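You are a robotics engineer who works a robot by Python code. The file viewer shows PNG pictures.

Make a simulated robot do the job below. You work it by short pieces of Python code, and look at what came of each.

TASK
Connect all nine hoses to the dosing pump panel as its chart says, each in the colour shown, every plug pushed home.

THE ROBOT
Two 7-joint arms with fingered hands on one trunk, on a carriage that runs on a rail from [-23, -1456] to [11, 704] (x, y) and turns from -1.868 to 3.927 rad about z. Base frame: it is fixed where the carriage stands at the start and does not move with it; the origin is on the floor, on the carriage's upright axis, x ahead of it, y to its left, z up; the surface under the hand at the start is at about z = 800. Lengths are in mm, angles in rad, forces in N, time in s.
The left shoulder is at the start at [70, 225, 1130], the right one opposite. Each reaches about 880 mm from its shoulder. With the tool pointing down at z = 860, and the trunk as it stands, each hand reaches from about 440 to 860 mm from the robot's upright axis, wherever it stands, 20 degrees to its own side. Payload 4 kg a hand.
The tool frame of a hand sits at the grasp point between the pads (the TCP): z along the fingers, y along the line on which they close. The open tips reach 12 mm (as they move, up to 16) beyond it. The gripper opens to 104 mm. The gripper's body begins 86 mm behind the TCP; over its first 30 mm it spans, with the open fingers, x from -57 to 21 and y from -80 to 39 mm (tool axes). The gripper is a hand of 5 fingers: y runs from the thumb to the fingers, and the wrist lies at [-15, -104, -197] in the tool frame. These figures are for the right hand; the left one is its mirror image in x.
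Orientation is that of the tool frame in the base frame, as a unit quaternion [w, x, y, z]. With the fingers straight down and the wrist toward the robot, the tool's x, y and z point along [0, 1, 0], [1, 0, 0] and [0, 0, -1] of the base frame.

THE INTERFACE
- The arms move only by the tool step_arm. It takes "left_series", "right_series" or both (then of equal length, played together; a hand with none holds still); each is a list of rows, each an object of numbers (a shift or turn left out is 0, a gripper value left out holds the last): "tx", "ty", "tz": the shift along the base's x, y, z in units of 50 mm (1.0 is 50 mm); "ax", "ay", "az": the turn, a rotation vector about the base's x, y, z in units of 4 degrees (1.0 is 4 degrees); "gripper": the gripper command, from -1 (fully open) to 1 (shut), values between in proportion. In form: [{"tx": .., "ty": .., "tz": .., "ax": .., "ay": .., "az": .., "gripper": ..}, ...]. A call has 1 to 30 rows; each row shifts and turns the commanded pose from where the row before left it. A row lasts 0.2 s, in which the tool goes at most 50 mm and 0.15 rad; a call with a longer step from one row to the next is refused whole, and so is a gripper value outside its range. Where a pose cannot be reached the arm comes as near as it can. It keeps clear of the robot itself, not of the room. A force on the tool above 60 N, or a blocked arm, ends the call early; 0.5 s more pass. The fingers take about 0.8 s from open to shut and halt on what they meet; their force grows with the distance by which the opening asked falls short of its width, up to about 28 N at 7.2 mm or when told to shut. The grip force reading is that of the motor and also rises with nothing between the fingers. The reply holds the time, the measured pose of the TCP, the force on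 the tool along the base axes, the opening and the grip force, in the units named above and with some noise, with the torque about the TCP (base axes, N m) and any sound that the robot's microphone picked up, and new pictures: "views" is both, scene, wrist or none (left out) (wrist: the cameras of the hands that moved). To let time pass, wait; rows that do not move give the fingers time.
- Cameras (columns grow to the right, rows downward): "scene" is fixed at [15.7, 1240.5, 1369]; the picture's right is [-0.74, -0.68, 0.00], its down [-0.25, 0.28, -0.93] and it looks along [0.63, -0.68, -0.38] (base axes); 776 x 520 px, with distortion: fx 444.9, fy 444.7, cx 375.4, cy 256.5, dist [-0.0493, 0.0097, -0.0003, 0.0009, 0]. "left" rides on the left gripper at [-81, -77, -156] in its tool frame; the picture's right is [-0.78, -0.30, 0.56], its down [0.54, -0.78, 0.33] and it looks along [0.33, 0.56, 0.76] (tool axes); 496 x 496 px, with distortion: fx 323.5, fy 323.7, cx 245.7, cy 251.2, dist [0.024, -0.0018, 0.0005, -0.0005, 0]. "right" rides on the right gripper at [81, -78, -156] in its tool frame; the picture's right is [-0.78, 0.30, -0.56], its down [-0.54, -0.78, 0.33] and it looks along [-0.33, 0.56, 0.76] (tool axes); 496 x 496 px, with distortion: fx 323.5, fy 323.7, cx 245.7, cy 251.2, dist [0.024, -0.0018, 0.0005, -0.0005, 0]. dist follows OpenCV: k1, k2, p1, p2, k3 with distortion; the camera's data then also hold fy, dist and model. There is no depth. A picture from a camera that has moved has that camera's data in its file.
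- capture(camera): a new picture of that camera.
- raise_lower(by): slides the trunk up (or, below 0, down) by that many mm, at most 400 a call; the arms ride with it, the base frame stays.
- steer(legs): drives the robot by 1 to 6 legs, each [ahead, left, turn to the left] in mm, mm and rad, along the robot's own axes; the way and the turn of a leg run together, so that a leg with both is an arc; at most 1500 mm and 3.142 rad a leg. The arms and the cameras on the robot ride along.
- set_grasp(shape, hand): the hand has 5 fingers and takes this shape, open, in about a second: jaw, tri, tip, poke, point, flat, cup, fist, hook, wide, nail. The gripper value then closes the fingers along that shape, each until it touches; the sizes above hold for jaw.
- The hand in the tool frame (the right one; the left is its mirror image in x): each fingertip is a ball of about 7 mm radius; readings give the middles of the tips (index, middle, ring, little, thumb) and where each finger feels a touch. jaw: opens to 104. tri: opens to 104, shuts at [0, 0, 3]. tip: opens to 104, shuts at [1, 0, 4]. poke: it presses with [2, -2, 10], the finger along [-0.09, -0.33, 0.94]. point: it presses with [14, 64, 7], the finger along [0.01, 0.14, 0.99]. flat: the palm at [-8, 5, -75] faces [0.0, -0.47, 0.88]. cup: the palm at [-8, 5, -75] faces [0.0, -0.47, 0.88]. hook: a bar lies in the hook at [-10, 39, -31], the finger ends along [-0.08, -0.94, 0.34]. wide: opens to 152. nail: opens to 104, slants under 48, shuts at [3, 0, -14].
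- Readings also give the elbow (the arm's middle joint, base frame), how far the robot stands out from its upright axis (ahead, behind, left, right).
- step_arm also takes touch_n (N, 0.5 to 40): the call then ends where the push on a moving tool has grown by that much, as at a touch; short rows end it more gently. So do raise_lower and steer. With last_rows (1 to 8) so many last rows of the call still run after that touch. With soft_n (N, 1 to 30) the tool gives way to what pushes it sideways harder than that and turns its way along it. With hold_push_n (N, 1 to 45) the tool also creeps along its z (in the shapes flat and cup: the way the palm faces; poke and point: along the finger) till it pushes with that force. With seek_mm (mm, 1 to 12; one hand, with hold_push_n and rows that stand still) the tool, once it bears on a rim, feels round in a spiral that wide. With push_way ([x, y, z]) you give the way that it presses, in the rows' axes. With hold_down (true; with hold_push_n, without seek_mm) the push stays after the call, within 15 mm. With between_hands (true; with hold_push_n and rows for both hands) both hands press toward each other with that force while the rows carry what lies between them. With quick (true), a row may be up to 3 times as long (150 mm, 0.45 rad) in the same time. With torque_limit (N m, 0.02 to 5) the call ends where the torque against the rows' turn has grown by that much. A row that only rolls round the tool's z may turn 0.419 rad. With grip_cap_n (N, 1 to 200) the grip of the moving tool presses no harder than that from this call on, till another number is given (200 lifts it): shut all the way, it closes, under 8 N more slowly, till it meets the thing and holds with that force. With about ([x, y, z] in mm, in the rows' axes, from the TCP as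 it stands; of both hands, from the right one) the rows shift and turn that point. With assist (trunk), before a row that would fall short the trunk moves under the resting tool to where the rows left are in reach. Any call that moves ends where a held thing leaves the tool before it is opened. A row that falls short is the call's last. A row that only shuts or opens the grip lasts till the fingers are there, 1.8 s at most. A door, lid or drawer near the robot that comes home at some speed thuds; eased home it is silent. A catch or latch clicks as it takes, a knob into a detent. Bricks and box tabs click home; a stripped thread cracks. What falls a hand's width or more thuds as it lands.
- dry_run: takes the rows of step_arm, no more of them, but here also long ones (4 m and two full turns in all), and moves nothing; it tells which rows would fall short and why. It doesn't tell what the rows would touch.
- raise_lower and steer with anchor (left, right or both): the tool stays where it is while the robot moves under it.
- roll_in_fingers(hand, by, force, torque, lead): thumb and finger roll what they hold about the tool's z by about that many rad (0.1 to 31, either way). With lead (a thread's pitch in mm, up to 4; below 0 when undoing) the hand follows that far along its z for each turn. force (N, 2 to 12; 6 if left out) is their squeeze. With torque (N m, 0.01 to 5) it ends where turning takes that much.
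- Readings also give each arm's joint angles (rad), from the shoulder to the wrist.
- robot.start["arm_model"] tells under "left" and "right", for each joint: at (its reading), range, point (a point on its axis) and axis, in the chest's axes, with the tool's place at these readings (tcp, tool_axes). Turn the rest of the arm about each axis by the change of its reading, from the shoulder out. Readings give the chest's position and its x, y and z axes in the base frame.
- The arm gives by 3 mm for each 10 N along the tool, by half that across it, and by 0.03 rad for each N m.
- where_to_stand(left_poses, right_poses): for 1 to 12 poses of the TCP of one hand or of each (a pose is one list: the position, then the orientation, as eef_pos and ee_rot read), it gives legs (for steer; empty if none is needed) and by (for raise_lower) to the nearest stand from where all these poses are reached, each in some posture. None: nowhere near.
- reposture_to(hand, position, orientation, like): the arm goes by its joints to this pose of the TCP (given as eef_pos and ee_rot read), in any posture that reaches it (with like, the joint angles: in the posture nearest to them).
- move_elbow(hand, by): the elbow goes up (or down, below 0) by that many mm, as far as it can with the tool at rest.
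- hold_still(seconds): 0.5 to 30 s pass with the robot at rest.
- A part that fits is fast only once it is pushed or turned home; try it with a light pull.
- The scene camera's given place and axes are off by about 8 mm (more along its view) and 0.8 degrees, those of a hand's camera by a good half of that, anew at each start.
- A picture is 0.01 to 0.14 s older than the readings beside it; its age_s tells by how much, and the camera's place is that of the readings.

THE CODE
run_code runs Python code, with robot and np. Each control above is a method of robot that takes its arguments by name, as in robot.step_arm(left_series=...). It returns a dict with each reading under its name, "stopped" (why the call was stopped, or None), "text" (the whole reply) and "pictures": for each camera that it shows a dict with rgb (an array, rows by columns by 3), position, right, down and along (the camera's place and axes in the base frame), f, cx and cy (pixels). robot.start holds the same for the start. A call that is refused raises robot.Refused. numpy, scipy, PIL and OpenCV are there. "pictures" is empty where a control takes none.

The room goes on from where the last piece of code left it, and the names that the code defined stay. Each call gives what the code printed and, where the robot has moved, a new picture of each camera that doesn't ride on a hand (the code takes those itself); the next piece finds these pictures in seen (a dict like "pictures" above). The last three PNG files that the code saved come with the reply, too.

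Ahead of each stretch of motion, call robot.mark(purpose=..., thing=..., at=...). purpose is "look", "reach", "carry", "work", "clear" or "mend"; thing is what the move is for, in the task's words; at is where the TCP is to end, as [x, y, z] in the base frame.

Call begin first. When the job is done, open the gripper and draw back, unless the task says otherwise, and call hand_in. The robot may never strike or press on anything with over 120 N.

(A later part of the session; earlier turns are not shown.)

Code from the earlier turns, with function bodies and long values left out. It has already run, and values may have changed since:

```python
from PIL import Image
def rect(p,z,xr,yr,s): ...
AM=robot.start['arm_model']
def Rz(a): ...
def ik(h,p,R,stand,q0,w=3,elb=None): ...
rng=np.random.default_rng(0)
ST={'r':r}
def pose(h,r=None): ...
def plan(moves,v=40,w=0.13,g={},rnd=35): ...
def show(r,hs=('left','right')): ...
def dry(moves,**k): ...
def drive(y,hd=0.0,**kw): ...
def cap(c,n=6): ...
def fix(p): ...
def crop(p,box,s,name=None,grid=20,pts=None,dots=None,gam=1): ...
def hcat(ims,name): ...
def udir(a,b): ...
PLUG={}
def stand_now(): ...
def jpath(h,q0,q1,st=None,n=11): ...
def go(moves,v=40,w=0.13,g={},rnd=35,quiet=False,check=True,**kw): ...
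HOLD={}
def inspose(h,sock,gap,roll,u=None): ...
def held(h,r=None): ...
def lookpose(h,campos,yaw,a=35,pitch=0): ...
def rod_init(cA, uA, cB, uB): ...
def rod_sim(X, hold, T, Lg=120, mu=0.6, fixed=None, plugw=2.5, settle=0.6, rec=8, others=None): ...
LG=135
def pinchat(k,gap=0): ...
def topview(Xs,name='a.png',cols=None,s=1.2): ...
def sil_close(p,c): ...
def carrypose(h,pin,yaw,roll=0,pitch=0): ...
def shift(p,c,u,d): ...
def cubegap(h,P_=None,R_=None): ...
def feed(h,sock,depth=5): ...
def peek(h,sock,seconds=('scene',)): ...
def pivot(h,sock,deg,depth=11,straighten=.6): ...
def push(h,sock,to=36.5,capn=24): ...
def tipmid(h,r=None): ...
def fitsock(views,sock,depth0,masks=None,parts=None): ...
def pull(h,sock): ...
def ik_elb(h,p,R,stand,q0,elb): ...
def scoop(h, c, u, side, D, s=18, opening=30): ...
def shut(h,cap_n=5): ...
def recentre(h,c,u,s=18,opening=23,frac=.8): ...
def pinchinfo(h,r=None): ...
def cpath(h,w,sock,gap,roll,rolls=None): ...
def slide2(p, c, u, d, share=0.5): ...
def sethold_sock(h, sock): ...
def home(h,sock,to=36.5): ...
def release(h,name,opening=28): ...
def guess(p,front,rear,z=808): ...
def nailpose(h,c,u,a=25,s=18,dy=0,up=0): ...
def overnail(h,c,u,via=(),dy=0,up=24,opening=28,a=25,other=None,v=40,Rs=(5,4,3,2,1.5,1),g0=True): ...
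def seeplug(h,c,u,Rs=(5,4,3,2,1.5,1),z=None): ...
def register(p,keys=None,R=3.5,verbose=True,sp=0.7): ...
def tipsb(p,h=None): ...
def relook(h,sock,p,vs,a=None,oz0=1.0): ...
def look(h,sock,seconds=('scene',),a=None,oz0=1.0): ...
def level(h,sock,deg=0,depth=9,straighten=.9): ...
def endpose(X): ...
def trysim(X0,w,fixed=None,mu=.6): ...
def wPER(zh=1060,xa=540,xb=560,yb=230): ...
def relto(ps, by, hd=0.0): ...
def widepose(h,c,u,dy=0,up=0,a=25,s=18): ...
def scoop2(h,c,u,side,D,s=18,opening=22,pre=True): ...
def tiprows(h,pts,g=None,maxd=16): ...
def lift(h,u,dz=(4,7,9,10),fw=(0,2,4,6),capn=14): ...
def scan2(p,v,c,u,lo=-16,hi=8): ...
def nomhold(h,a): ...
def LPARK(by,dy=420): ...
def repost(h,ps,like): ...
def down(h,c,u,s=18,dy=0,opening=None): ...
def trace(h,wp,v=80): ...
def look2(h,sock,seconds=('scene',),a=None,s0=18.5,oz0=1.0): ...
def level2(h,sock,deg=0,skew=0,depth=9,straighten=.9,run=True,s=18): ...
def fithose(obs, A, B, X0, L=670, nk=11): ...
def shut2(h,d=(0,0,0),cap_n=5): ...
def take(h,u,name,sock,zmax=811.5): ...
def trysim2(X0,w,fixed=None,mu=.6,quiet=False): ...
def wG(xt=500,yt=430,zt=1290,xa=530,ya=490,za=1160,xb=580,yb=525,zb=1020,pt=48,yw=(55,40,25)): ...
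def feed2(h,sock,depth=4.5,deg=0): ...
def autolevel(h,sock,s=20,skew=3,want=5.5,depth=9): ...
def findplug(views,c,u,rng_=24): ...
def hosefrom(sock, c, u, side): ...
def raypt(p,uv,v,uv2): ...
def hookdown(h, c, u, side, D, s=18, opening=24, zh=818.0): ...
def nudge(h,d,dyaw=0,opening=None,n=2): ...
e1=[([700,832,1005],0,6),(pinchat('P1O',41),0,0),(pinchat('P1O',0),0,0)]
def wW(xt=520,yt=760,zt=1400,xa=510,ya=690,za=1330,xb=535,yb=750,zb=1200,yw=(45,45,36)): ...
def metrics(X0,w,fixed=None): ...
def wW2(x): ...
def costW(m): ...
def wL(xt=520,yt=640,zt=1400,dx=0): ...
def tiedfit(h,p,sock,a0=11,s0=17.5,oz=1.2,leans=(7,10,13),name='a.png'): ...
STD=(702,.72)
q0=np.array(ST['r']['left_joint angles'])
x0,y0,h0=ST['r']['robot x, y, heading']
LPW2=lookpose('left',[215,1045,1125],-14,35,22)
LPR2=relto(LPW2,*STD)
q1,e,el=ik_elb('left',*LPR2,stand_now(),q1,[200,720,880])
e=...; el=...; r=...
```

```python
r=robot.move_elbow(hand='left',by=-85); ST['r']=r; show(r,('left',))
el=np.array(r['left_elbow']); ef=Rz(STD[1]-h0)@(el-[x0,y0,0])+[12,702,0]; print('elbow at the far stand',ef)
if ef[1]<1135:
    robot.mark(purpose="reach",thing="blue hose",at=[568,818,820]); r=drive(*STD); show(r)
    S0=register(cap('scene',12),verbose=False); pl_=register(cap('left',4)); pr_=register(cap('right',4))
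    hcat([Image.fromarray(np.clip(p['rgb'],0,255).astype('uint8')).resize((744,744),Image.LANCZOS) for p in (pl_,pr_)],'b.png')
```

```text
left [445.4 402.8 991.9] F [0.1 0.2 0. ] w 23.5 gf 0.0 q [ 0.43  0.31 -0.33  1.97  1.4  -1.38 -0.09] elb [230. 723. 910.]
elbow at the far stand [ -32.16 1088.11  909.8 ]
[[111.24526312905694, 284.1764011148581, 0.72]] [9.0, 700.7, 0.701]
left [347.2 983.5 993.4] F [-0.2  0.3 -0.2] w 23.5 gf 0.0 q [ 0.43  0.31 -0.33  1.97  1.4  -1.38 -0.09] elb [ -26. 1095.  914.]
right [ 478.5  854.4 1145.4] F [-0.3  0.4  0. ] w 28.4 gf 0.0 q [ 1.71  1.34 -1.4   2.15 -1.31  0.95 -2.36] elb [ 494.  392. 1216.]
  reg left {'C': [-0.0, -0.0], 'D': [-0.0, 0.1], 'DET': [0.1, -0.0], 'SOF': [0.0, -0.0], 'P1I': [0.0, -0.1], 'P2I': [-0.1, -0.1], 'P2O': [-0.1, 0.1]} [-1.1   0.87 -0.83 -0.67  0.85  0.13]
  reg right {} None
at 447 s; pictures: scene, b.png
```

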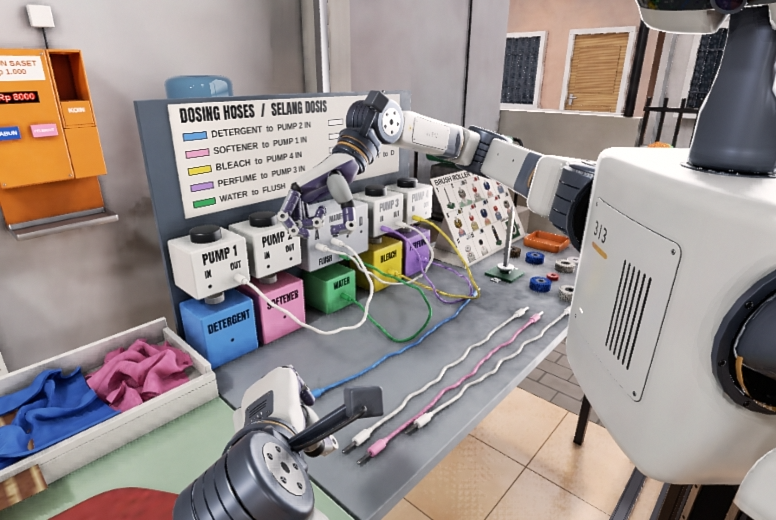

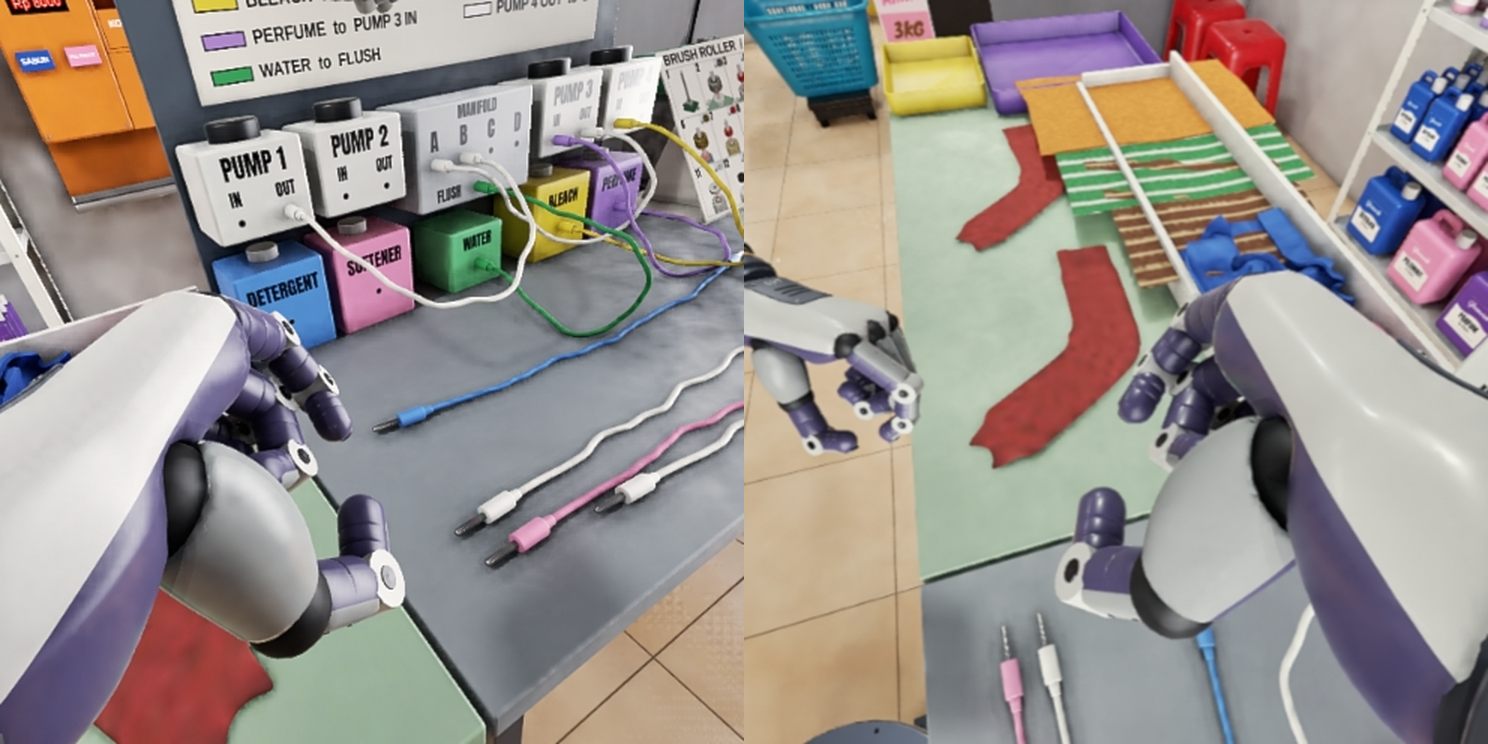

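```python
h='right'; c,u,i=findplug([pl_],*PLUG['BLUl'],9); print(c,u,i['rms'],i['n']); PLUG['BLUl']=(c,u)
tg=nailpose(h,c,u,25,20,0,24); wp=[(tg[0]+[-45,0,90],tg[1]),(tg[0]+[-25,0,12],tg[1]),tg]; trace(h,wp)
go({h:wp},g={h:24},rnd=20); c,u,p=seeplug(h,c,u)
```

```text
[567.36 837.4  808.  ] [0.13 0.99 0.  ] [0.31] [42]
[ 483.  851. 1121.] [ 1.32  1.34 -1.02  2.21 -1.5   1.   -2.21] e 0.0 m 0.31 elb [ 486.  385. 1186.] wr [ 507.  692. 1276.]
[ 491.  845. 1074.] [ 1.26  1.39 -1.1   2.32 -1.83  0.97 -1.87] e 0.0 m 0.19 elb [ 477.  373. 1184.] wr [ 479.  689. 1234.]
[ 500.  838. 1026.] [ 1.09  1.36 -1.09  2.4  -2.17  1.06 -1.53] e 0.0 m 0.11 elb [ 478.  376. 1168.] wr [ 453.  695. 1191.]
[508. 831. 978.] [ 1.03  1.29 -1.2   2.43 -2.47  1.22 -1.23] e 0.0 m 0.08 elb [ 487.  393. 1149.] wr [ 430.  708. 1147.]
[517. 825. 930.] [ 1.13  1.2  -1.48  2.4  -2.68  1.39 -0.93] e 0.0 m 0.11 elb [ 502.  422. 1141.] wr [ 413.  728. 1102.]
[530. 822. 872.] [ 1.09  1.12 -1.61  2.29 -2.82  1.39 -0.78] e 0.0 m 0.04 elb [ 507.  441. 1122.] wr [ 416.  739. 1045.]
[548. 822. 831.] [ 1.46  1.03 -2.16  2.17 -2.86  1.23 -0.52] e 0.1 m 0.00 elb [ 529.  481. 1168.] wr [ 433.  739. 1004.]
[566. 822. 818.] [ 1.59  0.96 -2.35  2.1  -2.86  1.13 -0.42] e 0.1 m 0.00 elb [ 536.  502. 1190.] wr [452. 739. 991.]
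right [563.3 824.  816.3] F [ 0.9 -0.2  0. ] w 24.5 gf 0.1 q [ 1.62  0.93 -2.4   2.12 -2.86  1.15 -0.36] elb [ 546.  516. 1196.]
  | right joints allow a turn about the tool's z of: [6.283, 0.0]
  err [-2.62  2.29 -1.35] 0.21
plug [566.96 838.42 808.  ] [0.1 1.  0. ] yaw 84.5 [0.74] [52] tips [583.64 819.09 830.77] [544.21 824.49 832.03]
at 451 s; pictures: scene, a.png
```

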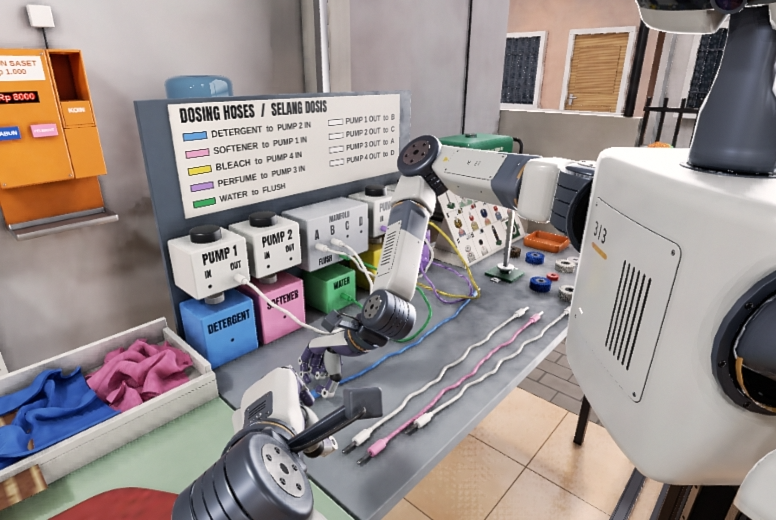

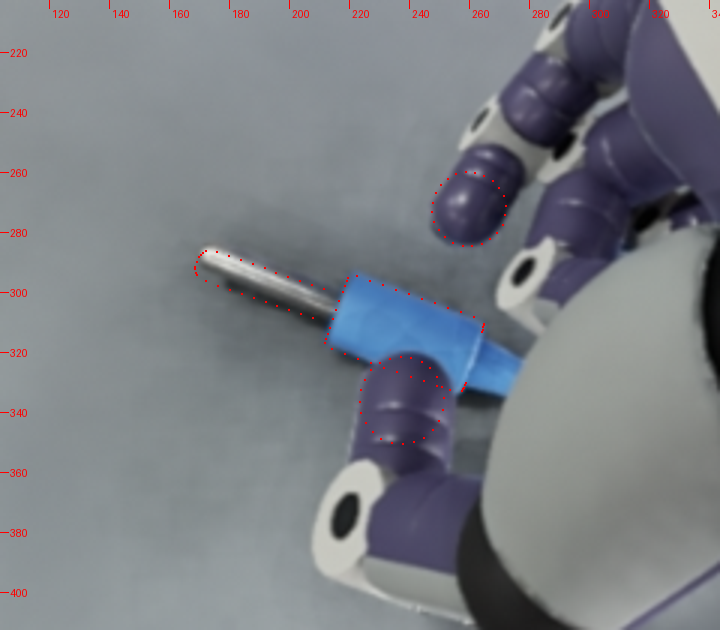

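```python
u=udir(np.radians(82.5),0); t=robot.dry_run(**plan({h:[(pose(h)[0]+[1,-3,-27],None)]}))['text']; print(t[:200])
if 'every row' in t: down(h,c,u,20); p=take(h,u,'blue hose','DET'); print(ST['r'][h+'_joint angles'])
```

```text
right hand would fall short: row 1 (row 1: joint 3, 5 at its end (1 is at the shoulder); short by 24.0 mm and 0.0 rad; another posture of the arm reaches the last pose; with assist the robot looks for
at 451 s; pictures: scene
```

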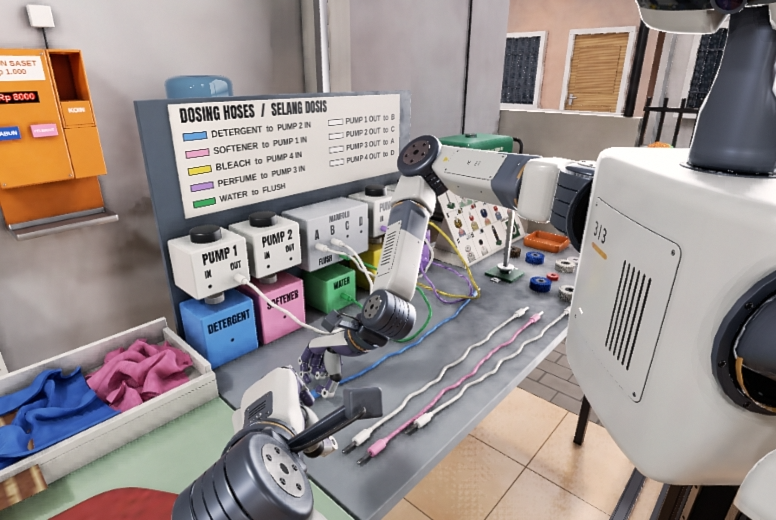

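```python
print(stand_now()); q0=np.array(ST['r'][h+'_joint angles']); P_,R_=pose(h)
for cz in (1200,1150,1100,1050):
    q,e,m,pts=ik(h,P_+[1,-3,-27],R_,(700,.701,cz),q0); print(cz,q,round(e,2),round(m,2),pts[3].round())
HOLD_=HOLD[h]; HOLD[h]=nomhold(h,31)
for cz in (1200,1100):
    q,e,m,pts=ik(h,*inspose(h,'DET',-35,5),(700,.701,cz),np.array([1.4,.43,-1.91,.87,-2.03,1.5,-.04])); print('DET',cz,q,round(e,2),round(m,2),pts[3].round())
    q,e,m,pts=ik(h,*carrypose(h,[520,540,1452],62,0,58),(700,.701,cz),np.array([2.29,1.19,-1.33,2.22,-1.99,1.31,-.59])); print('top',cz,q,round(e,2),round(m,2),pts[3].round())
```

```text
(702.5, 0.701, 1198.6)
1200 [ 1.68  0.78 -2.57  2.04 -2.86  1.08 -0.2 ] 4.87 0.0 [ 544.  556. 1210.]
1150 [ 0.98  1.12 -1.54  2.15 -2.86  1.27 -0.84] 0.01 0.0 [ 501.  436. 1057.]
1100 [ 1.1   1.16 -1.53  2.23 -2.73  1.33 -0.89] 0.01 0.13 [ 505.  430. 1031.]
1050 [ 1.26  1.19 -1.54  2.29 -2.59  1.38 -0.93] 0.01 0.22 [ 508.  426. 1006.]
DET 1200 [ 1.39  0.37 -1.94  0.78 -2.03  1.55 -0.09] 0.0 0.46 [ 514.  697. 1134.]
top 1200 [ 1.84  2.04 -0.61  2.28 -1.65  1.2  -1.01] 0.0 0.23 [ 295.  246. 1178.]
DET 1100 [ 1.61  0.45 -2.02  0.97 -1.92  1.66 -0.1 ] 0.0 0.34 [ 528.  676. 1104.]
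top 1100 [ 2.27  1.44 -0.67  1.99 -1.88  1.77 -1.11] 0.01 0.23 [ 445.  338. 1148.]
at 451 s; pictures: none, as the robot has not moved
```

```python
r=robot.raise_lower(by=-110,anchor='right'); ST['r']=r; show(r); print(stand_now())
t=robot.dry_run(**plan({h:[(pose(h)[0]+[1,-3,-30],None)]}))['text']; print(t[:200])
c,u,p=seeplug(h,c,u)
```

```text
left [346.9 983.5 883.1] F [ 0.  -0.3 -0.5] w 23.5 gf 0.1 q [ 0.43  0.31 -0.33  1.97  1.4  -1.38 -0.09] elb [ -28. 1092.  800.]
right [563.6 823.5 816.5] F [ 0.1  0.1 -0.4] w 24.5 gf 0.1 q [ 1.94  1.05 -2.37  2.3  -2.58  1.21 -0.59] elb [ 529.  466. 1141.]
(701.8, 0.701, 1088.2)
every row is in reach
right fingertips at the last pose, as now bent (base frame): [[585.0, 815.0, 800.0], [559.0, 795.0, 826.0], [553.0, 777.0, 826.0], [551.0, 764.0, 828.0], [546.0, 820.0, 802.0]]
plug [567.25 838.23 808.  ] [ 0.11  0.99 -0.  ] yaw 84.0 [0.73] [50] tips [583.91 818.57 830.89] [544.48 823.97 832.16]
at 453 s; pictures: scene, a.png
```

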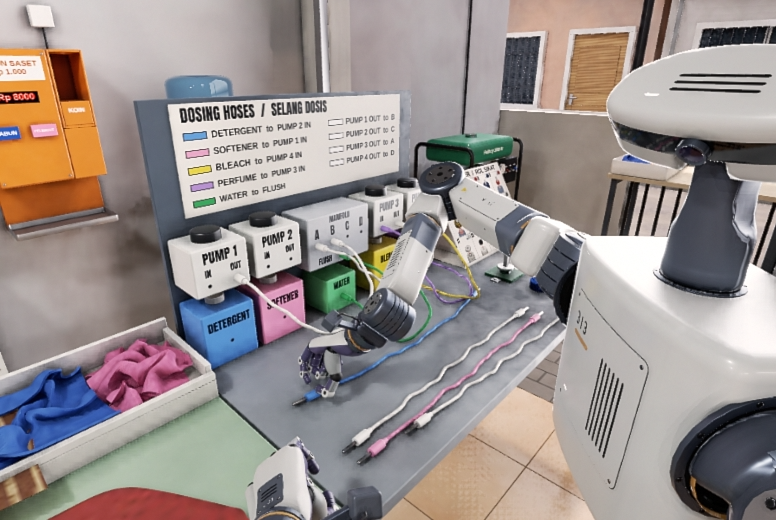

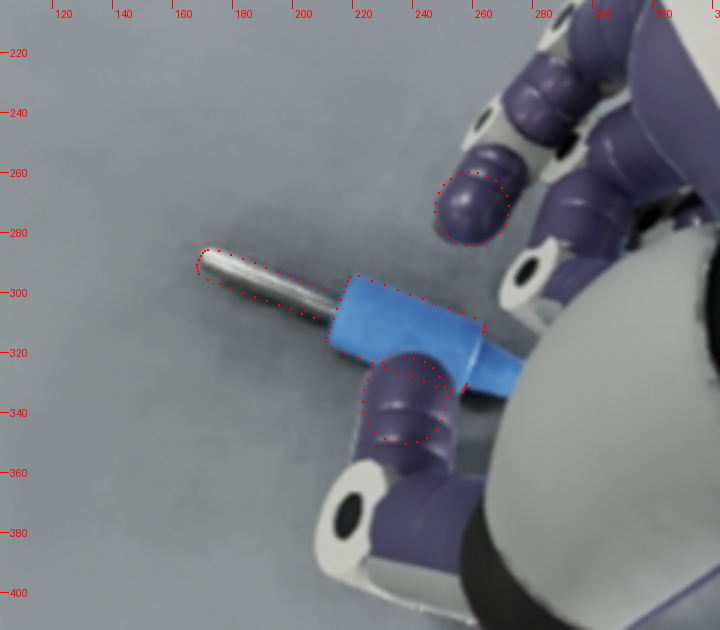

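```python
import types
v=fix(cap('scene',8)); crop(v,(0,0,776,520),2,'a.png',50)
p=fix(cap('right',3)); crop(p,(0,0,496,496),2,'b.png',50)
rect(v,806,(280,820),(50,1100),1.2).save('c.png')
print(h,c,u,ST['r']['robot x, y, heading'])
```

```text
right [567.25 838.23 808.  ] [ 0.11  0.99 -0.  ] [9.0, 700.8, 0.701]
at 453 s; pictures: a.png, b.png, c.png
```

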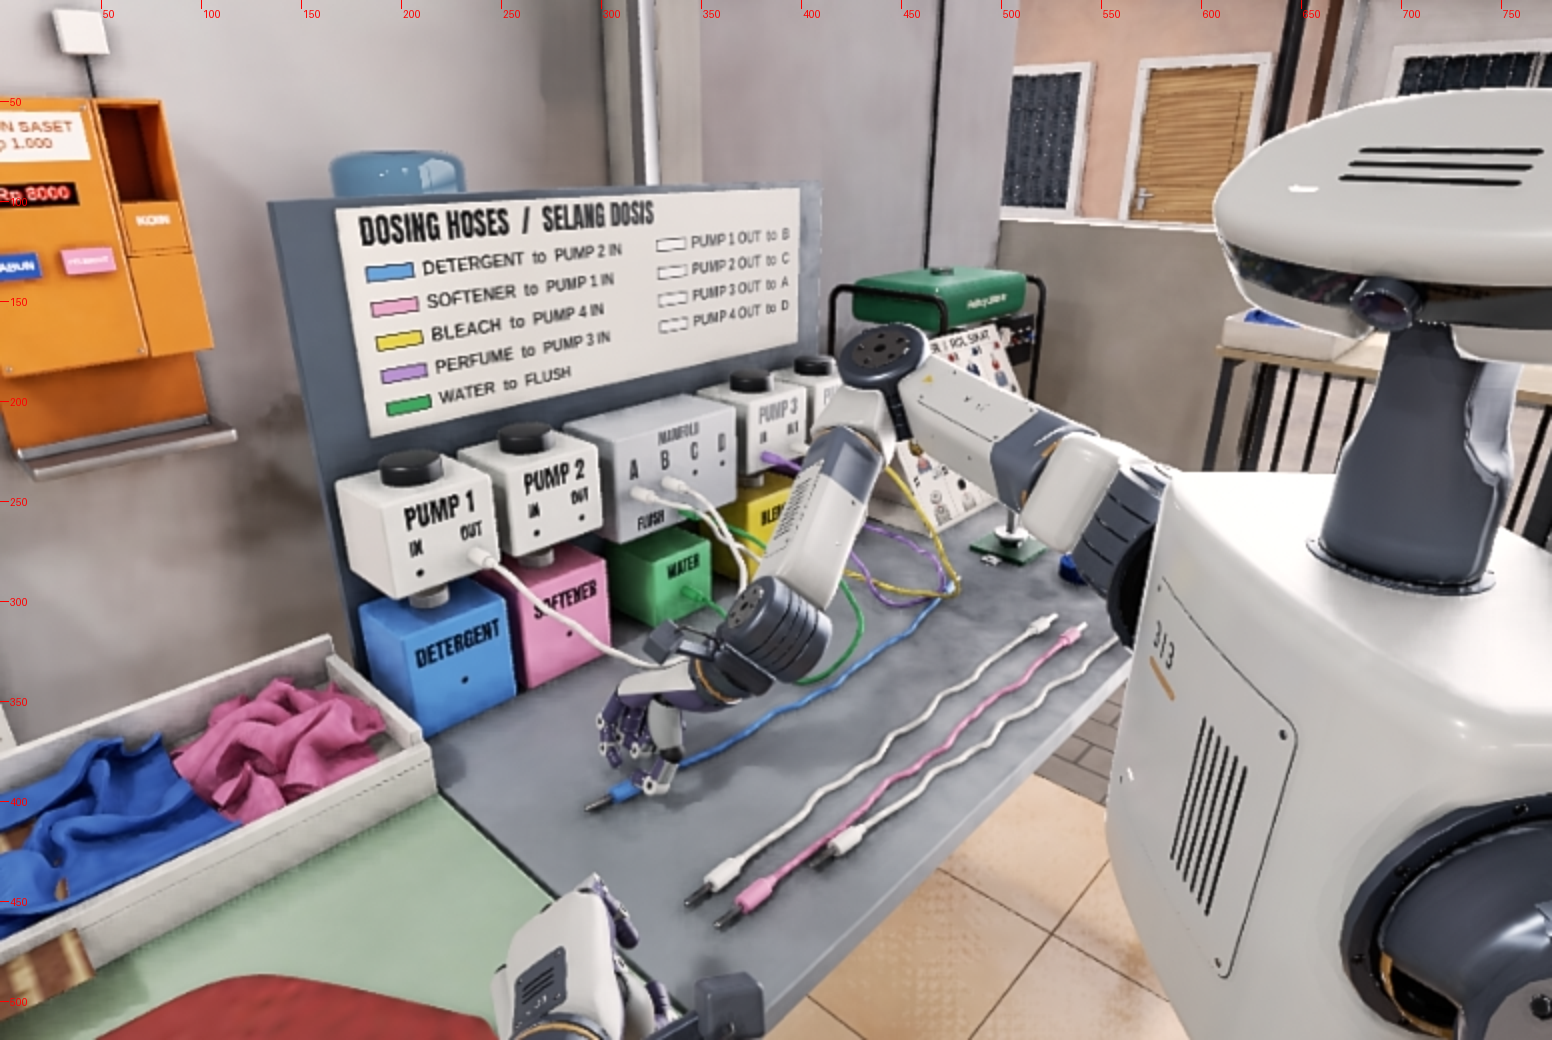

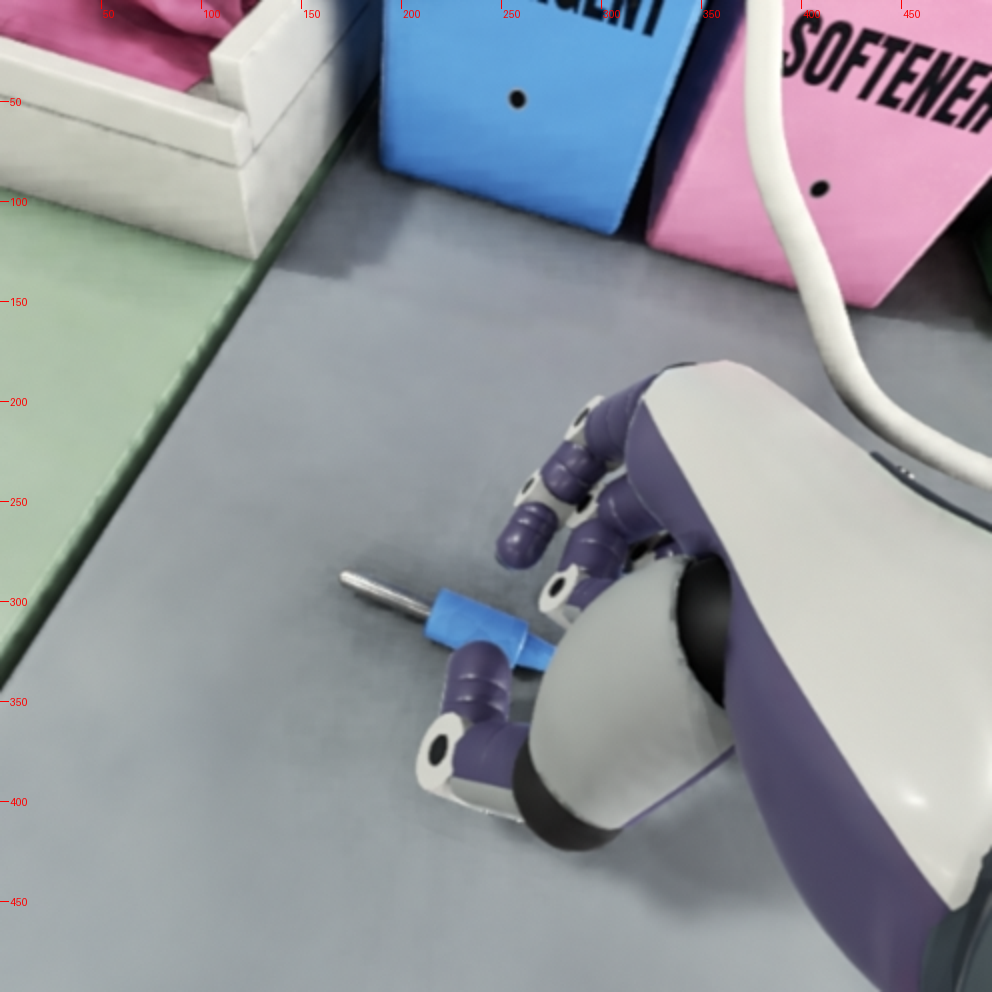

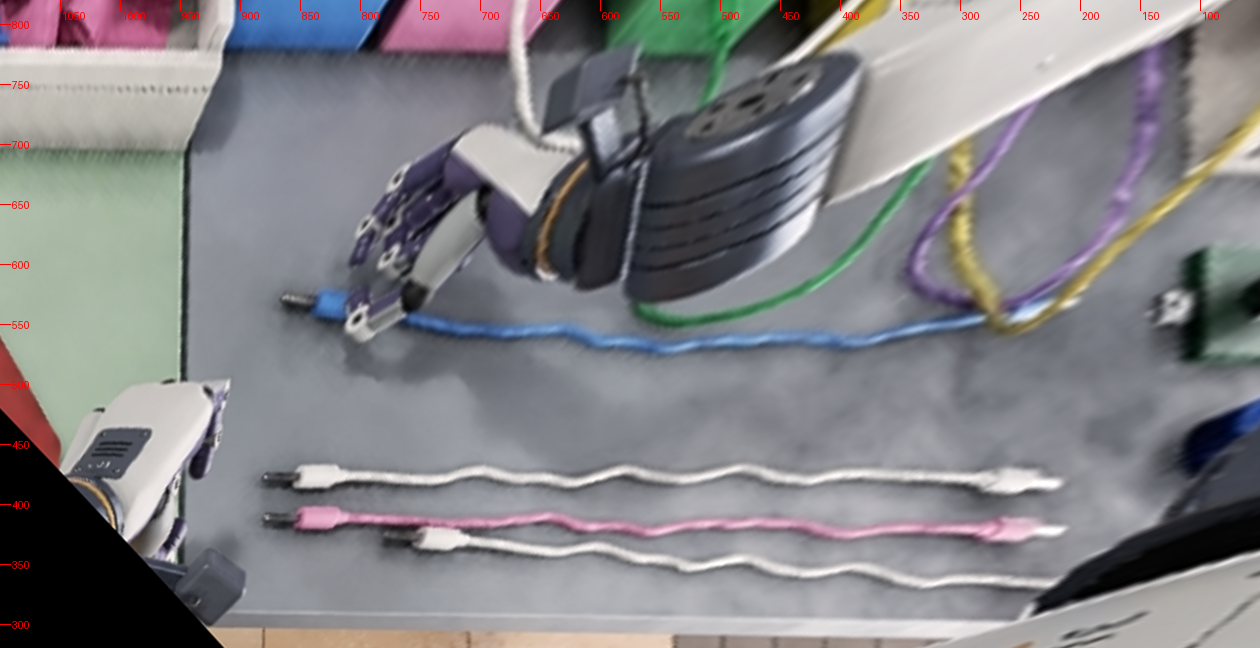

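```python
u=udir(np.radians(82.5),0)
robot.mark(purpose="reach",thing="blue hose",at=[565,822,793])
down(h,c,u,20); p=take(h,u,'blue hose','DET')
print(e1)
```

```text
tips [584.7 816.8 808.9] [545.3 822.2 810.1] touch [[583.9, 815.2, 801.0], [564.7, 802.4, 810.9], None, None, None] F [0.1, -0.5, 2.0] w 24.6 gf 0.0 ["stopped in row 8 (right hand): the force on the tool changed by as much as was asked; the commanded pose now lies on the row's line, as far along as the tool got"]
 mid [564.99 819.51 809.46] want [564.64 818.4  808.  ]
  tips [574.8 820.1 807.9] [550.3 821.5 809. ] touch [[572.7, 820.9, 806.2], None, None, None, [555.2, 821.3, 809.8]] F [-0.1, -1.2, 3.4] w 10.0 gf 5.4 []
 mid [562.55 820.81 808.48]
  tips [578.5 830.1 834.6] [553.7 832.6 836.4] touch [[573.3, 830.6, 835.6], None, None, None, [559.6, 831.7, 836.3]] F [0.3, -0.7, -0.8] w 8.7 gf 6.4 []
  alts [(65.5, 23.3, 1.6), (65.5, 23.3, 1.6), (65.5, 23.3, 1.6), (65.5, 23.3, 1.6), (65.5, 23.3, 1.6), (65.5, 23.3, 1.6)]
tip [573.2  878.47 834.66] pitch 1.5 yaw 83.6 | lean,skew,grip,oy,oz [23.29 -0.76 17.35  0.9   1.6 ]
  pinch: out [-1. -0.] tips [  2.6  11.  -13.5] [  2.8 -13.9 -15.2] w 8.7 gf 6.4
[([700, 832, 1005], 0, 6), (array([724.47, 827.88, 986.51]), 0, 0), (array([765.47, 827.24, 986.51]), 0, 0)]
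at 459 s; pictures: scene, a.png
```

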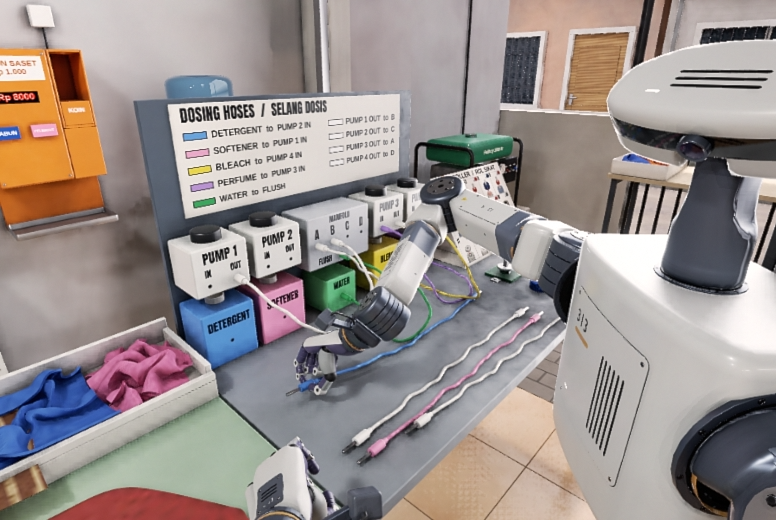

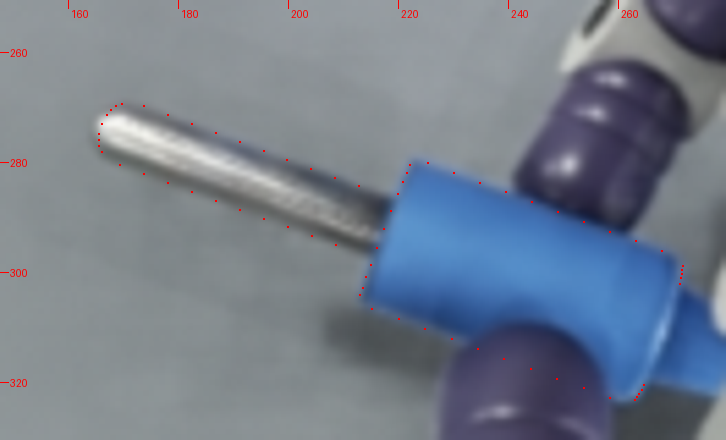

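```python
import time
c,u=held(h); print(c,u)
XB=rod_init(c*[1,1,0]+[0,0,808],u,np.array([563,248.,808]),np.array([0.1,-1,0])); 
XB[:,0]-=28*np.sin(np.pi*np.linspace(0,1,len(XB)))**1.2
t0=time.time(); pin=(c-18*u); XB=rod_sim(XB,lambda t:(c,u),.1,LG,.6,settle=.6)[0]; print(time.time()-t0)
print(XB[::3].round())
HOLD_=HOLD[h]
for roll in (-10,0,10,20,30):
    ps=inspose(h,'DET',0,roll); q,e,m,pts=ik(h,*ps,stand_now(),np.array(ST['r']['right_joint angles'])); print(roll,q,'e %.1f m %.2f'%(e,m),'elb',pts[3].round(),'wr',pts[5].round(),cubegap(h,*ps))
```

```text
[569.92 849.26 833.9 ] [0.11 0.99 0.03]
0.46193504333496094
[[570. 849. 834.]
 [563. 790. 831.]
 [557. 732. 820.]
 [552. 674. 810.]
 [548. 615. 805.]
 [546. 555. 804.]
 [545. 496. 804.]
 [546. 437. 804.]
 [548. 377. 804.]
 [551. 318. 804.]
 [554. 259. 804.]]
-10 [ 1.62  0.29 -2.14  0.83 -1.78  1.86 -0.27] e 0.0 m 0.15 elb [ 509.  725. 1098.] wr [651. 992. 992.] (np.float64(14.643723215284826), array([ 754.84,  975.53, 1011.47]))
0 [ 1.67  0.41 -2.09  1.   -1.75  1.76 -0.16] e 0.0 m 0.24 elb [ 524.  688. 1114.] wr [ 651.  965. 1013.] (np.float64(14.64372321528494), array([ 754.38,  945.75, 1029.5 ]))
10 [ 1.69  0.53 -2.01  1.14 -1.76  1.67 -0.08] e 0.0 m 0.34 elb [ 535.  650. 1118.] wr [ 650.  935. 1029.] (np.float64(14.643723215284933), array([ 753.88,  913.29, 1042.09]))
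20 [ 1.67  0.65 -1.92  1.26 -1.8   1.57 -0.02] e 0.0 m 0.44 elb [ 542.  610. 1113.] wr [ 650.  903. 1040.] (np.float64(14.64372321528494), array([ 753.35,  879.13, 1048.84]))
30 [ 1.63  0.77 -1.81  1.37 -1.84  1.47  0.03] e 0.0 m 0.54 elb [ 544.  572. 1102.] wr [ 649.  869. 1044.] (np.float64(14.643723215284936), array([ 752.81,  844.33, 1049.56]))
at 459 s; pictures: none, as the robot has not moved
```

```python
eD=[([690,859,856],0,2),(pinchat('DET',41),0,0),(pinchat('DET',0),0,0)]
def wB(x):
    return [(pin,83.6,1.5),([545,890,910],88,18),(list(x[0:3]),x[3],x[4]),(list(x[5:8]),x[8],x[9]),([610,880,890],15,8)]+eD
res=[]
for x in ([450,900,1130,88,40, 520,900,1000,50,25],[440,870,1230,85,45, 520,900,1040,50,25],[470,800,1330,80,52, 520,890,1080,50,30],[460,950,1130,88,40, 540,920,1000,50,25]):
    t0=time.time(); m=metrics(XB,wB(x)); res.append(m); print(x,'ym %.1f ye %.1f minx %.0f'%(m['ym'],m['ye'],m['minx']),m['end'].round(),m['yaw'],'trail %.2f'%m['trail'],'%.1f s'%(time.time()-t0))
topview([m['X'] for m in res]+[res[0]['tr'],res[1]['tr']])
```

```text
[450, 900, 1130, 88, 40, 520, 900, 1000, 50, 25] ym 14.1 ye 8.6 minx 428 [504. 433. 804.] -80 trail 0.84 2.7 s
[440, 870, 1230, 85, 45, 520, 900, 1040, 50, 25] ym 21.2 ye 4.4 minx 401 [483. 459. 804.] -79 trail 0.75 2.7 s
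[470, 800, 1330, 80, 52, 520, 890, 1080, 50, 30] ym 28.1 ye 1.1 minx 384 [468. 483. 804.] -79 trail 0.60 2.6 s
[460, 950, 1130, 88, 40, 540, 920, 1000, 50, 25] ym 22.5 ye 5.5 minx 419 [511. 448. 804.] -75 trail 0.76 1.8 s
at 459 s; pictures: a.png
```

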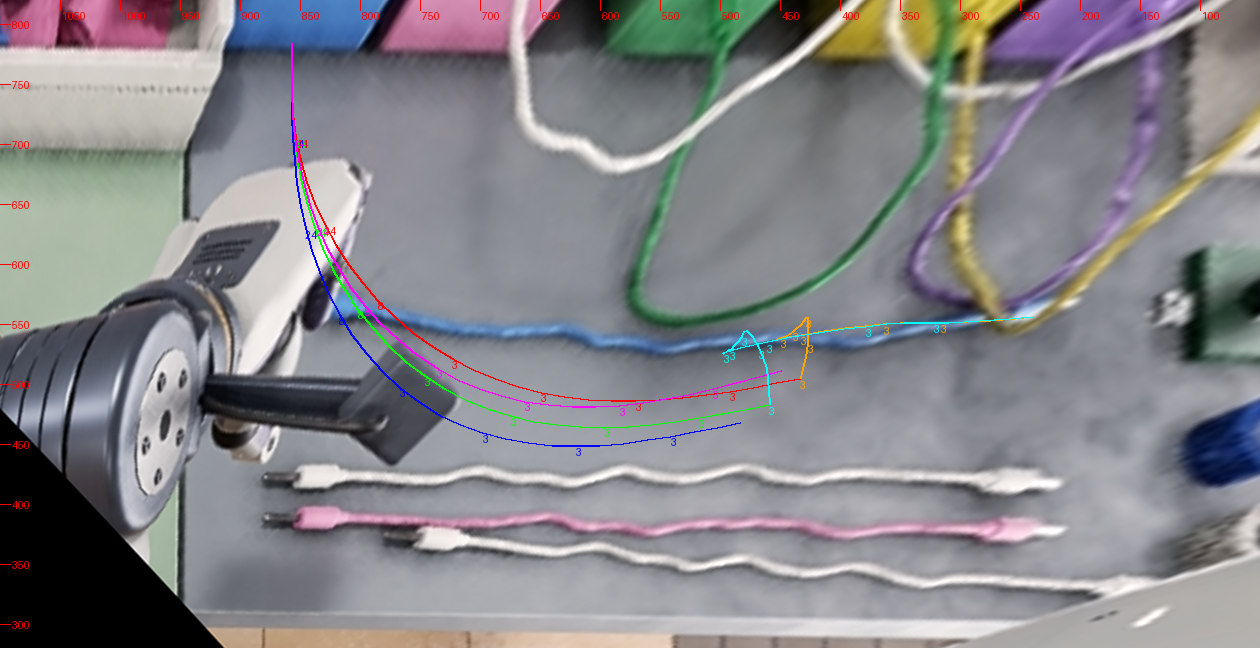

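```python
def wB(x):
    return [(pin,83.6,1.5),(list(x[0:3]),x[3],x[4]),(list(x[5:8]),x[8],x[9]),([x[10],x[11],x[12]],x[13],6)]+eD
def costB(m,x):
    w=wB(x); L=np.linalg.norm(np.diff(np.array([a[0] for a in w],float),axis=0),axis=1).sum()
    return max(m['ym']-14,0)**2/9+((m['end'][0]-490)/8)**2+(max(440-m['end'][1],0)/15)**2+(max(446-m['minx'],0)/8)**2+((m['yaw']+85)/10)**2+L/400
x=np.array([490,910,1050,85,32, 500,900,1050,55,28, 610,880,890,15.]); sg_=np.array([20,25,40,6,5,20,25,40,8,5,20,15,20,6.])
m=metrics(XB,wB(x)); best=(costB(m,x),x,m); t0=time.time(); print(best[0])
while time.time()-t0<150:
    x=best[1]+sg_*rng.normal(size=len(sg_))*(rng.random(len(sg_))<.5)*.8; x[12]=np.clip(x[12],865,910); x[11]=np.clip(x[11],865,900); x[[1,6]]=np.minimum(x[[1,6]],930)
    m=metrics(XB,wB(x)); k=costB(m,x)
    if k<best[0]: best=(k,x,m); print('%.2f'%k,x.round(),'ym %.1f minx %.0f'%(m['ym'],m['minx']),m['end'].round(),m['yaw'])
topview([best[2]['X'],best[2]['tr']])
```

```text
12.040698251372344
8.82 [ 470.  903. 1050.   85.   28.  500.  876. 1050.   55.   28.  610.  889.  890.   15.] ym 15.0 minx 457 [508. 418. 804.] -83
7.35 [ 467.  898. 1069.   83.   27.  500.  840. 1075.   55.   28.  619.  883.  890.   17.] ym 15.2 minx 449 [505. 419. 804.] -83
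6.59 [ 452.  898. 1062.   85.   27.  500.  835. 1063.   55.   28.  620.  883.  890.   17.] ym 15.5 minx 446 [503. 419. 804.] -84
5.43 [ 440.  895. 1060.   85.   27.  514.  835. 1108.   58.   35.  620.  881.  890.   17.] ym 15.2 minx 453 [500. 420. 804.] -84
5.05 [ 442.  898. 1060.   85.   27.  496.  829. 1108.   48.   42.  630.  869.  865.   17.] ym 15.3 minx 440 [497. 420. 804.] -85
3.95 [ 426.  898. 1060.   85.   27.  496.  858. 1079.   48.   52.  630.  869.  865.   16.] ym 15.0 minx 441 [493. 422. 804.] -85
3.13 [ 425.  898. 1083.   91.   27.  505.  878. 1079.   41.   52.  632.  883.  865.   14.] ym 12.4 minx 445 [496. 428. 804.] -83
2.69 [ 425.  905. 1083.   88.   27.  505.  878. 1079.   41.   47.  632.  883.  882.   17.] ym 12.0 minx 442 [493. 431. 804.] -83
2.56 [ 419.  905. 1083.   88.   24.  504.  878. 1097.   39.   47.  632.  883.  882.   17.] ym 11.7 minx 442 [491. 433. 804.] -83
2.47 [ 419.  890. 1036.   92.   24.  504.  878. 1097.   38.   54.  632.  880.  877.   17.] ym 12.2 minx 444 [491. 430. 804.] -84
2.46 [ 419.  905. 1036.   92.   24.  495.  878. 1101.   38.   58.  638.  889.  865.   11.] ym 10.5 minx 445 [494. 434. 804.] -82
at 459 s; pictures: a.png
```

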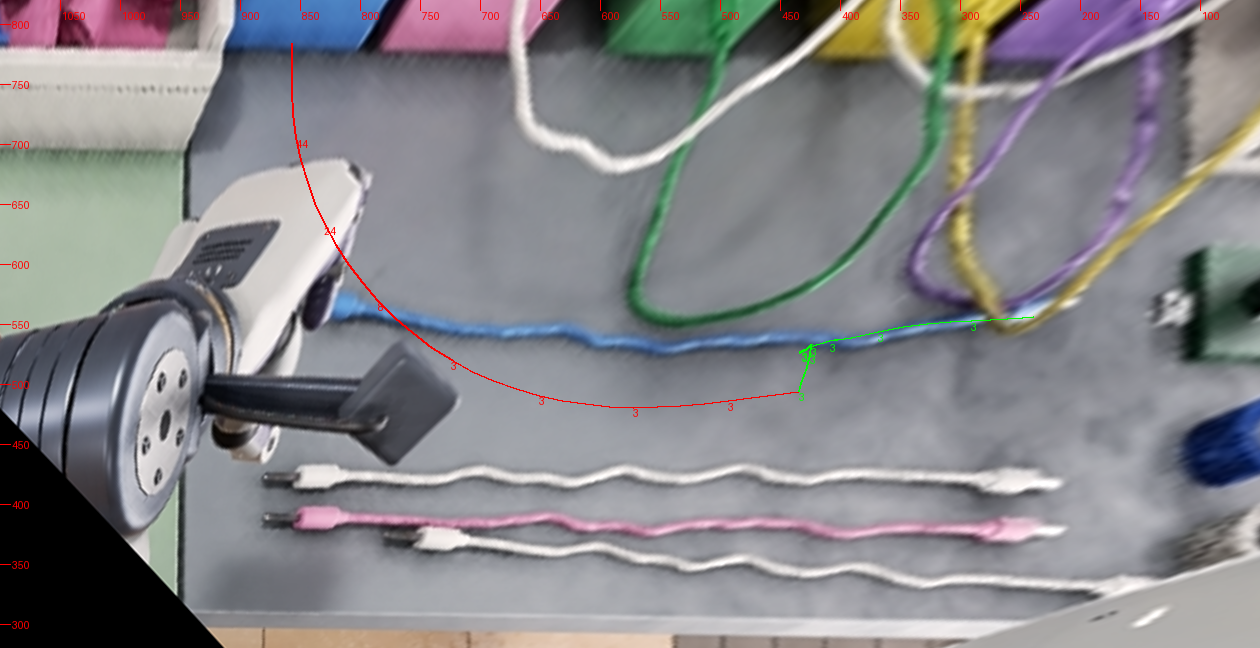

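```python
print(np.array(AM['right']['range']))
for x in ([455,895,1040,88,27, 500,878,1085,42,42, 635,885,872,14],[480,900,1030,84,22, 520,890,1050,42,25, 635,885,875,14],[500,905,1000,80,20, 530,900,1020,45,20, 635,885,875,14]):
    w=wB(np.array(x,float)); m=metrics(XB,w); print('ym %.1f minx %.0f'%(m['ym'],m['minx']),m['end'].round(),m['yaw'])
    wp=cpath(h,w[1:-2],'DET',13,3,rolls=[0,0,0,3]); dry({h:wp},v=34); trace(h,wp)
```

```text
[[-1.15  2.97]
 [-0.4   2.57]
 [-2.57  2.57]
 [ 0.03  2.51]
 [-2.86  2.86]
 [-2.01  2.01]
 [-3.    3.  ]]
ym 12.8 minx 451 [500. 426. 804.] -82
26 rows: right hand would fall short: row 6, 7, 8, 9 (row 6: joint 4 at its end (1 is at the shoulder); short by 32.0 mm and 0.052 rad; another posture of the arm reaches the last pose; with assist the robot looks for a place from which the rows are in reach)
right fingertips at the last pose, as now bent (base frame): [[724.0, 849.0, 852.0], [695.0, 861.0, 889.0], [678.0, 863.0, 889.0], [665.0, 865.0, 889.0], [724.0, 874.0, 855.0]]
[551. 845. 853.] [ 1.33  1.15 -1.57  2.32 -2.59  1.4  -0.86] e 0.0 m 0.19 elb [ 515.  441. 1055.] wr [ 436.  750. 1020.]
[516. 866. 917.] [ 1.49  1.14 -1.58  2.44 -2.52  1.44 -0.75] e 0.0 m 0.07 elb [ 520.  448. 1079.] wr [ 402.  747. 1068.]
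[482. 887. 981.] [ 1.8   1.07 -1.71  2.51 -2.41  1.44 -0.58] e 3.1 m 0.00 elb [ 524.  467. 1129.] wr [ 372.  748. 1115.]
[ 460.  901. 1032.] [ 2.1   0.95 -1.85  2.51 -2.29  1.44 -0.36] e 11.8 m 0.00 elb [ 518.  493. 1195.] wr [ 346.  761. 1153.]
[ 474.  897. 1047.] [ 2.21  0.79 -1.96  2.51 -2.27  1.64 -0.04] e 8.4 m 0.00 elb [ 509.  534. 1237.] wr [ 321.  779. 1151.]
[ 489.  891. 1061.] [ 2.36  0.61 -2.12  2.49 -2.17  1.74  0.29] e 0.0 m 0.03 elb [ 480.  573. 1290.] wr [ 304.  798. 1145.]
[ 506.  887. 1071.] [ 2.46  0.43 -2.22  2.39 -1.99  1.76  0.53] e 0.0 m 0.13 elb [ 444.  613. 1330.] wr [ 302.  833. 1145.]
[ 539.  885. 1026.] [ 2.35  0.4  -2.27  2.23 -1.9   1.74  0.52] e 0.0 m 0.27 elb [ 460.  635. 1307.] wr [ 339.  870. 1125.]
[578. 886. 961.] [ 2.17  0.43 -2.27  2.02 -1.85  1.72  0.4 ] e 0.0 m 0.28 elb [ 491.  649. 1258.] wr [ 398.  907. 1092.]
[617. 886. 897.] [ 1.97  0.44 -2.23  1.75 -1.79  1.72  0.24] e 0.0 m 0.28 elb [ 513.  665. 1203.] wr [ 466.  943. 1052.]
[662. 875. 853.] [ 1.82  0.45 -2.18  1.45 -1.73  1.73  0.11] e 0.0 m 0.27 elb [ 524.  670. 1157.] wr [ 545.  961. 1024.]
[702. 861. 843.] [ 1.75  0.47 -2.12  1.25 -1.71  1.74  0.02] e 0.0 m 0.27 elb [ 528.  668. 1135.] wr [ 606.  957. 1021.]
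[727. 859. 838.] [ 1.7   0.45 -2.09  1.11 -1.73  1.74 -0.09] e 0.0 m 0.27 elb [ 528.  674. 1122.] wr [ 638.  957. 1019.]
ym 15.7 minx 464 [508. 419. 804.] -82
24 rows: every row is in reach
right fingertips at the last pose, as now bent (base frame): [[724.0, 848.0, 852.0], [695.0, 860.0, 889.0], [678.0, 863.0, 889.0], [665.0, 864.0, 889.0], [724.0, 873.0, 855.0]]
[554. 846. 853.] [ 1.36  1.14 -1.6   2.31 -2.57  1.41 -0.86] e 0.0 m 0.20 elb [ 517.  445. 1058.] wr [ 438.  754. 1021.]
[526. 870. 917.] [ 1.57  1.1  -1.65  2.4  -2.48  1.47 -0.73] e 0.0 m 0.11 elb [ 525.  461. 1090.] wr [ 408.  759. 1071.]
[497. 893. 981.] [ 1.8   1.02 -1.7   2.46 -2.37  1.5  -0.59] e 0.0 m 0.06 elb [ 529.  483. 1133.] wr [ 378.  765. 1120.]
[ 487.  906. 1022.] [ 2.02  0.91 -1.81  2.46 -2.27  1.57 -0.38] e 0.0 m 0.06 elb [ 525.  512. 1186.] wr [ 353.  780. 1149.]
[ 501.  902. 1029.] [ 2.21  0.74 -1.99  2.4  -2.14  1.66 -0.09] e 0.0 m 0.12 elb [ 508.  551. 1242.] wr [ 340.  809. 1154.]
[ 516.  898. 1036.] [ 2.33  0.57 -2.11  2.3  -1.96  1.7   0.14] e 0.0 m 0.22 elb [ 482.  590. 1287.] wr [ 336.  844. 1158.]
[ 539.  894. 1018.] [ 2.32  0.46 -2.2   2.16 -1.83  1.71  0.26] e 0.0 m 0.29 elb [ 473.  622. 1295.] wr [ 356.  881. 1146.]
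[578. 891. 958.] [ 2.15  0.45 -2.23  1.97 -1.8   1.71  0.25] e 0.0 m 0.29 elb [ 495.  645. 1254.] wr [ 410.  915. 1103.]
[618. 888. 896.] [ 1.97  0.44 -2.22  1.72 -1.77  1.72  0.18] e 0.0 m 0.29 elb [ 513.  665. 1202.] wr [ 473.  947. 1055.]
[663. 875. 855.] [ 1.82  0.45 -2.17  1.45 -1.73  1.73  0.1 ] e 0.0 m 0.27 elb [ 524.  670. 1158.] wr [ 547.  961. 1025.]
[702. 861. 843.] [ 1.74  0.47 -2.12  1.24 -1.71  1.74  0.01] e 0.0 m 0.27 elb [ 528.  668. 1135.] wr [ 607.  957. 1021.]
[727. 859. 838.] [ 1.7   0.45 -2.09  1.11 -1.73  1.74 -0.09] e 0.0 m 0.27 elb [ 528.  674. 1122.] wr [ 638.  957. 1019.]
ym 16.5 minx 475 [516. 414. 804.] -82
21 rows: every row is in reach
right fingertips at the last pose, as now bent (base frame): [[724.0, 848.0, 852.0], [695.0, 860.0, 889.0], [678.0, 863.0, 889.0], [665.0, 864.0, 889.0], [724.0, 873.0, 855.0]]
[554. 850. 855.] [ 1.39  1.13 -1.62  2.31 -2.57  1.42 -0.83] e 0.0 m 0.21 elb [ 519.  451. 1060.] wr [ 437.  758. 1022.]
[527. 881. 923.] [ 1.64  1.04 -1.72  2.38 -2.48  1.49 -0.65] e 0.0 m 0.13 elb [ 530.  479. 1102.] wr [ 404.  772. 1074.]
[506. 908. 983.] [ 1.9   0.92 -1.82  2.41 -2.36  1.55 -0.43] e 0.0 m 0.11 elb [ 532.  514. 1160.] wr [ 373.  790. 1119.]
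[516. 909. 998.] [ 2.12  0.73 -2.01  2.34 -2.19  1.64 -0.13] e 0.0 m 0.17 elb [ 517.  560. 1223.] wr [ 358.  823. 1132.]
[ 530.  906. 1006.] [ 2.25  0.55 -2.13  2.22 -1.97  1.68  0.09] e 0.0 m 0.29 elb [ 492.  603. 1270.] wr [ 356.  863. 1140.]
[565. 900. 968.] [ 2.18  0.47 -2.2   2.04 -1.85  1.7   0.18] e 0.0 m 0.31 elb [ 494.  636. 1258.] wr [ 394.  904. 1112.]
[610. 892. 904.] [ 1.99  0.45 -2.22  1.77 -1.79  1.71  0.17] e 0.0 m 0.29 elb [ 512.  661. 1209.] wr [ 460.  941. 1062.]
[659. 876. 856.] [ 1.83  0.45 -2.18  1.47 -1.73  1.73  0.11] e 0.0 m 0.27 elb [ 523.  670. 1160.] wr [ 540.  961. 1026.]
[701. 861. 843.] [ 1.75  0.47 -2.12  1.25 -1.71  1.74  0.02] e 0.0 m 0.27 elb [ 528.  668. 1136.] wr [ 604.  957. 1021.]
[727. 859. 838.] [ 1.7   0.45 -2.09  1.11 -1.73  1.74 -0.09] e 0.0 m 0.27 elb [ 528.  674. 1122.] wr [ 638.  957. 1019.]
at 459 s; pictures: scene
```

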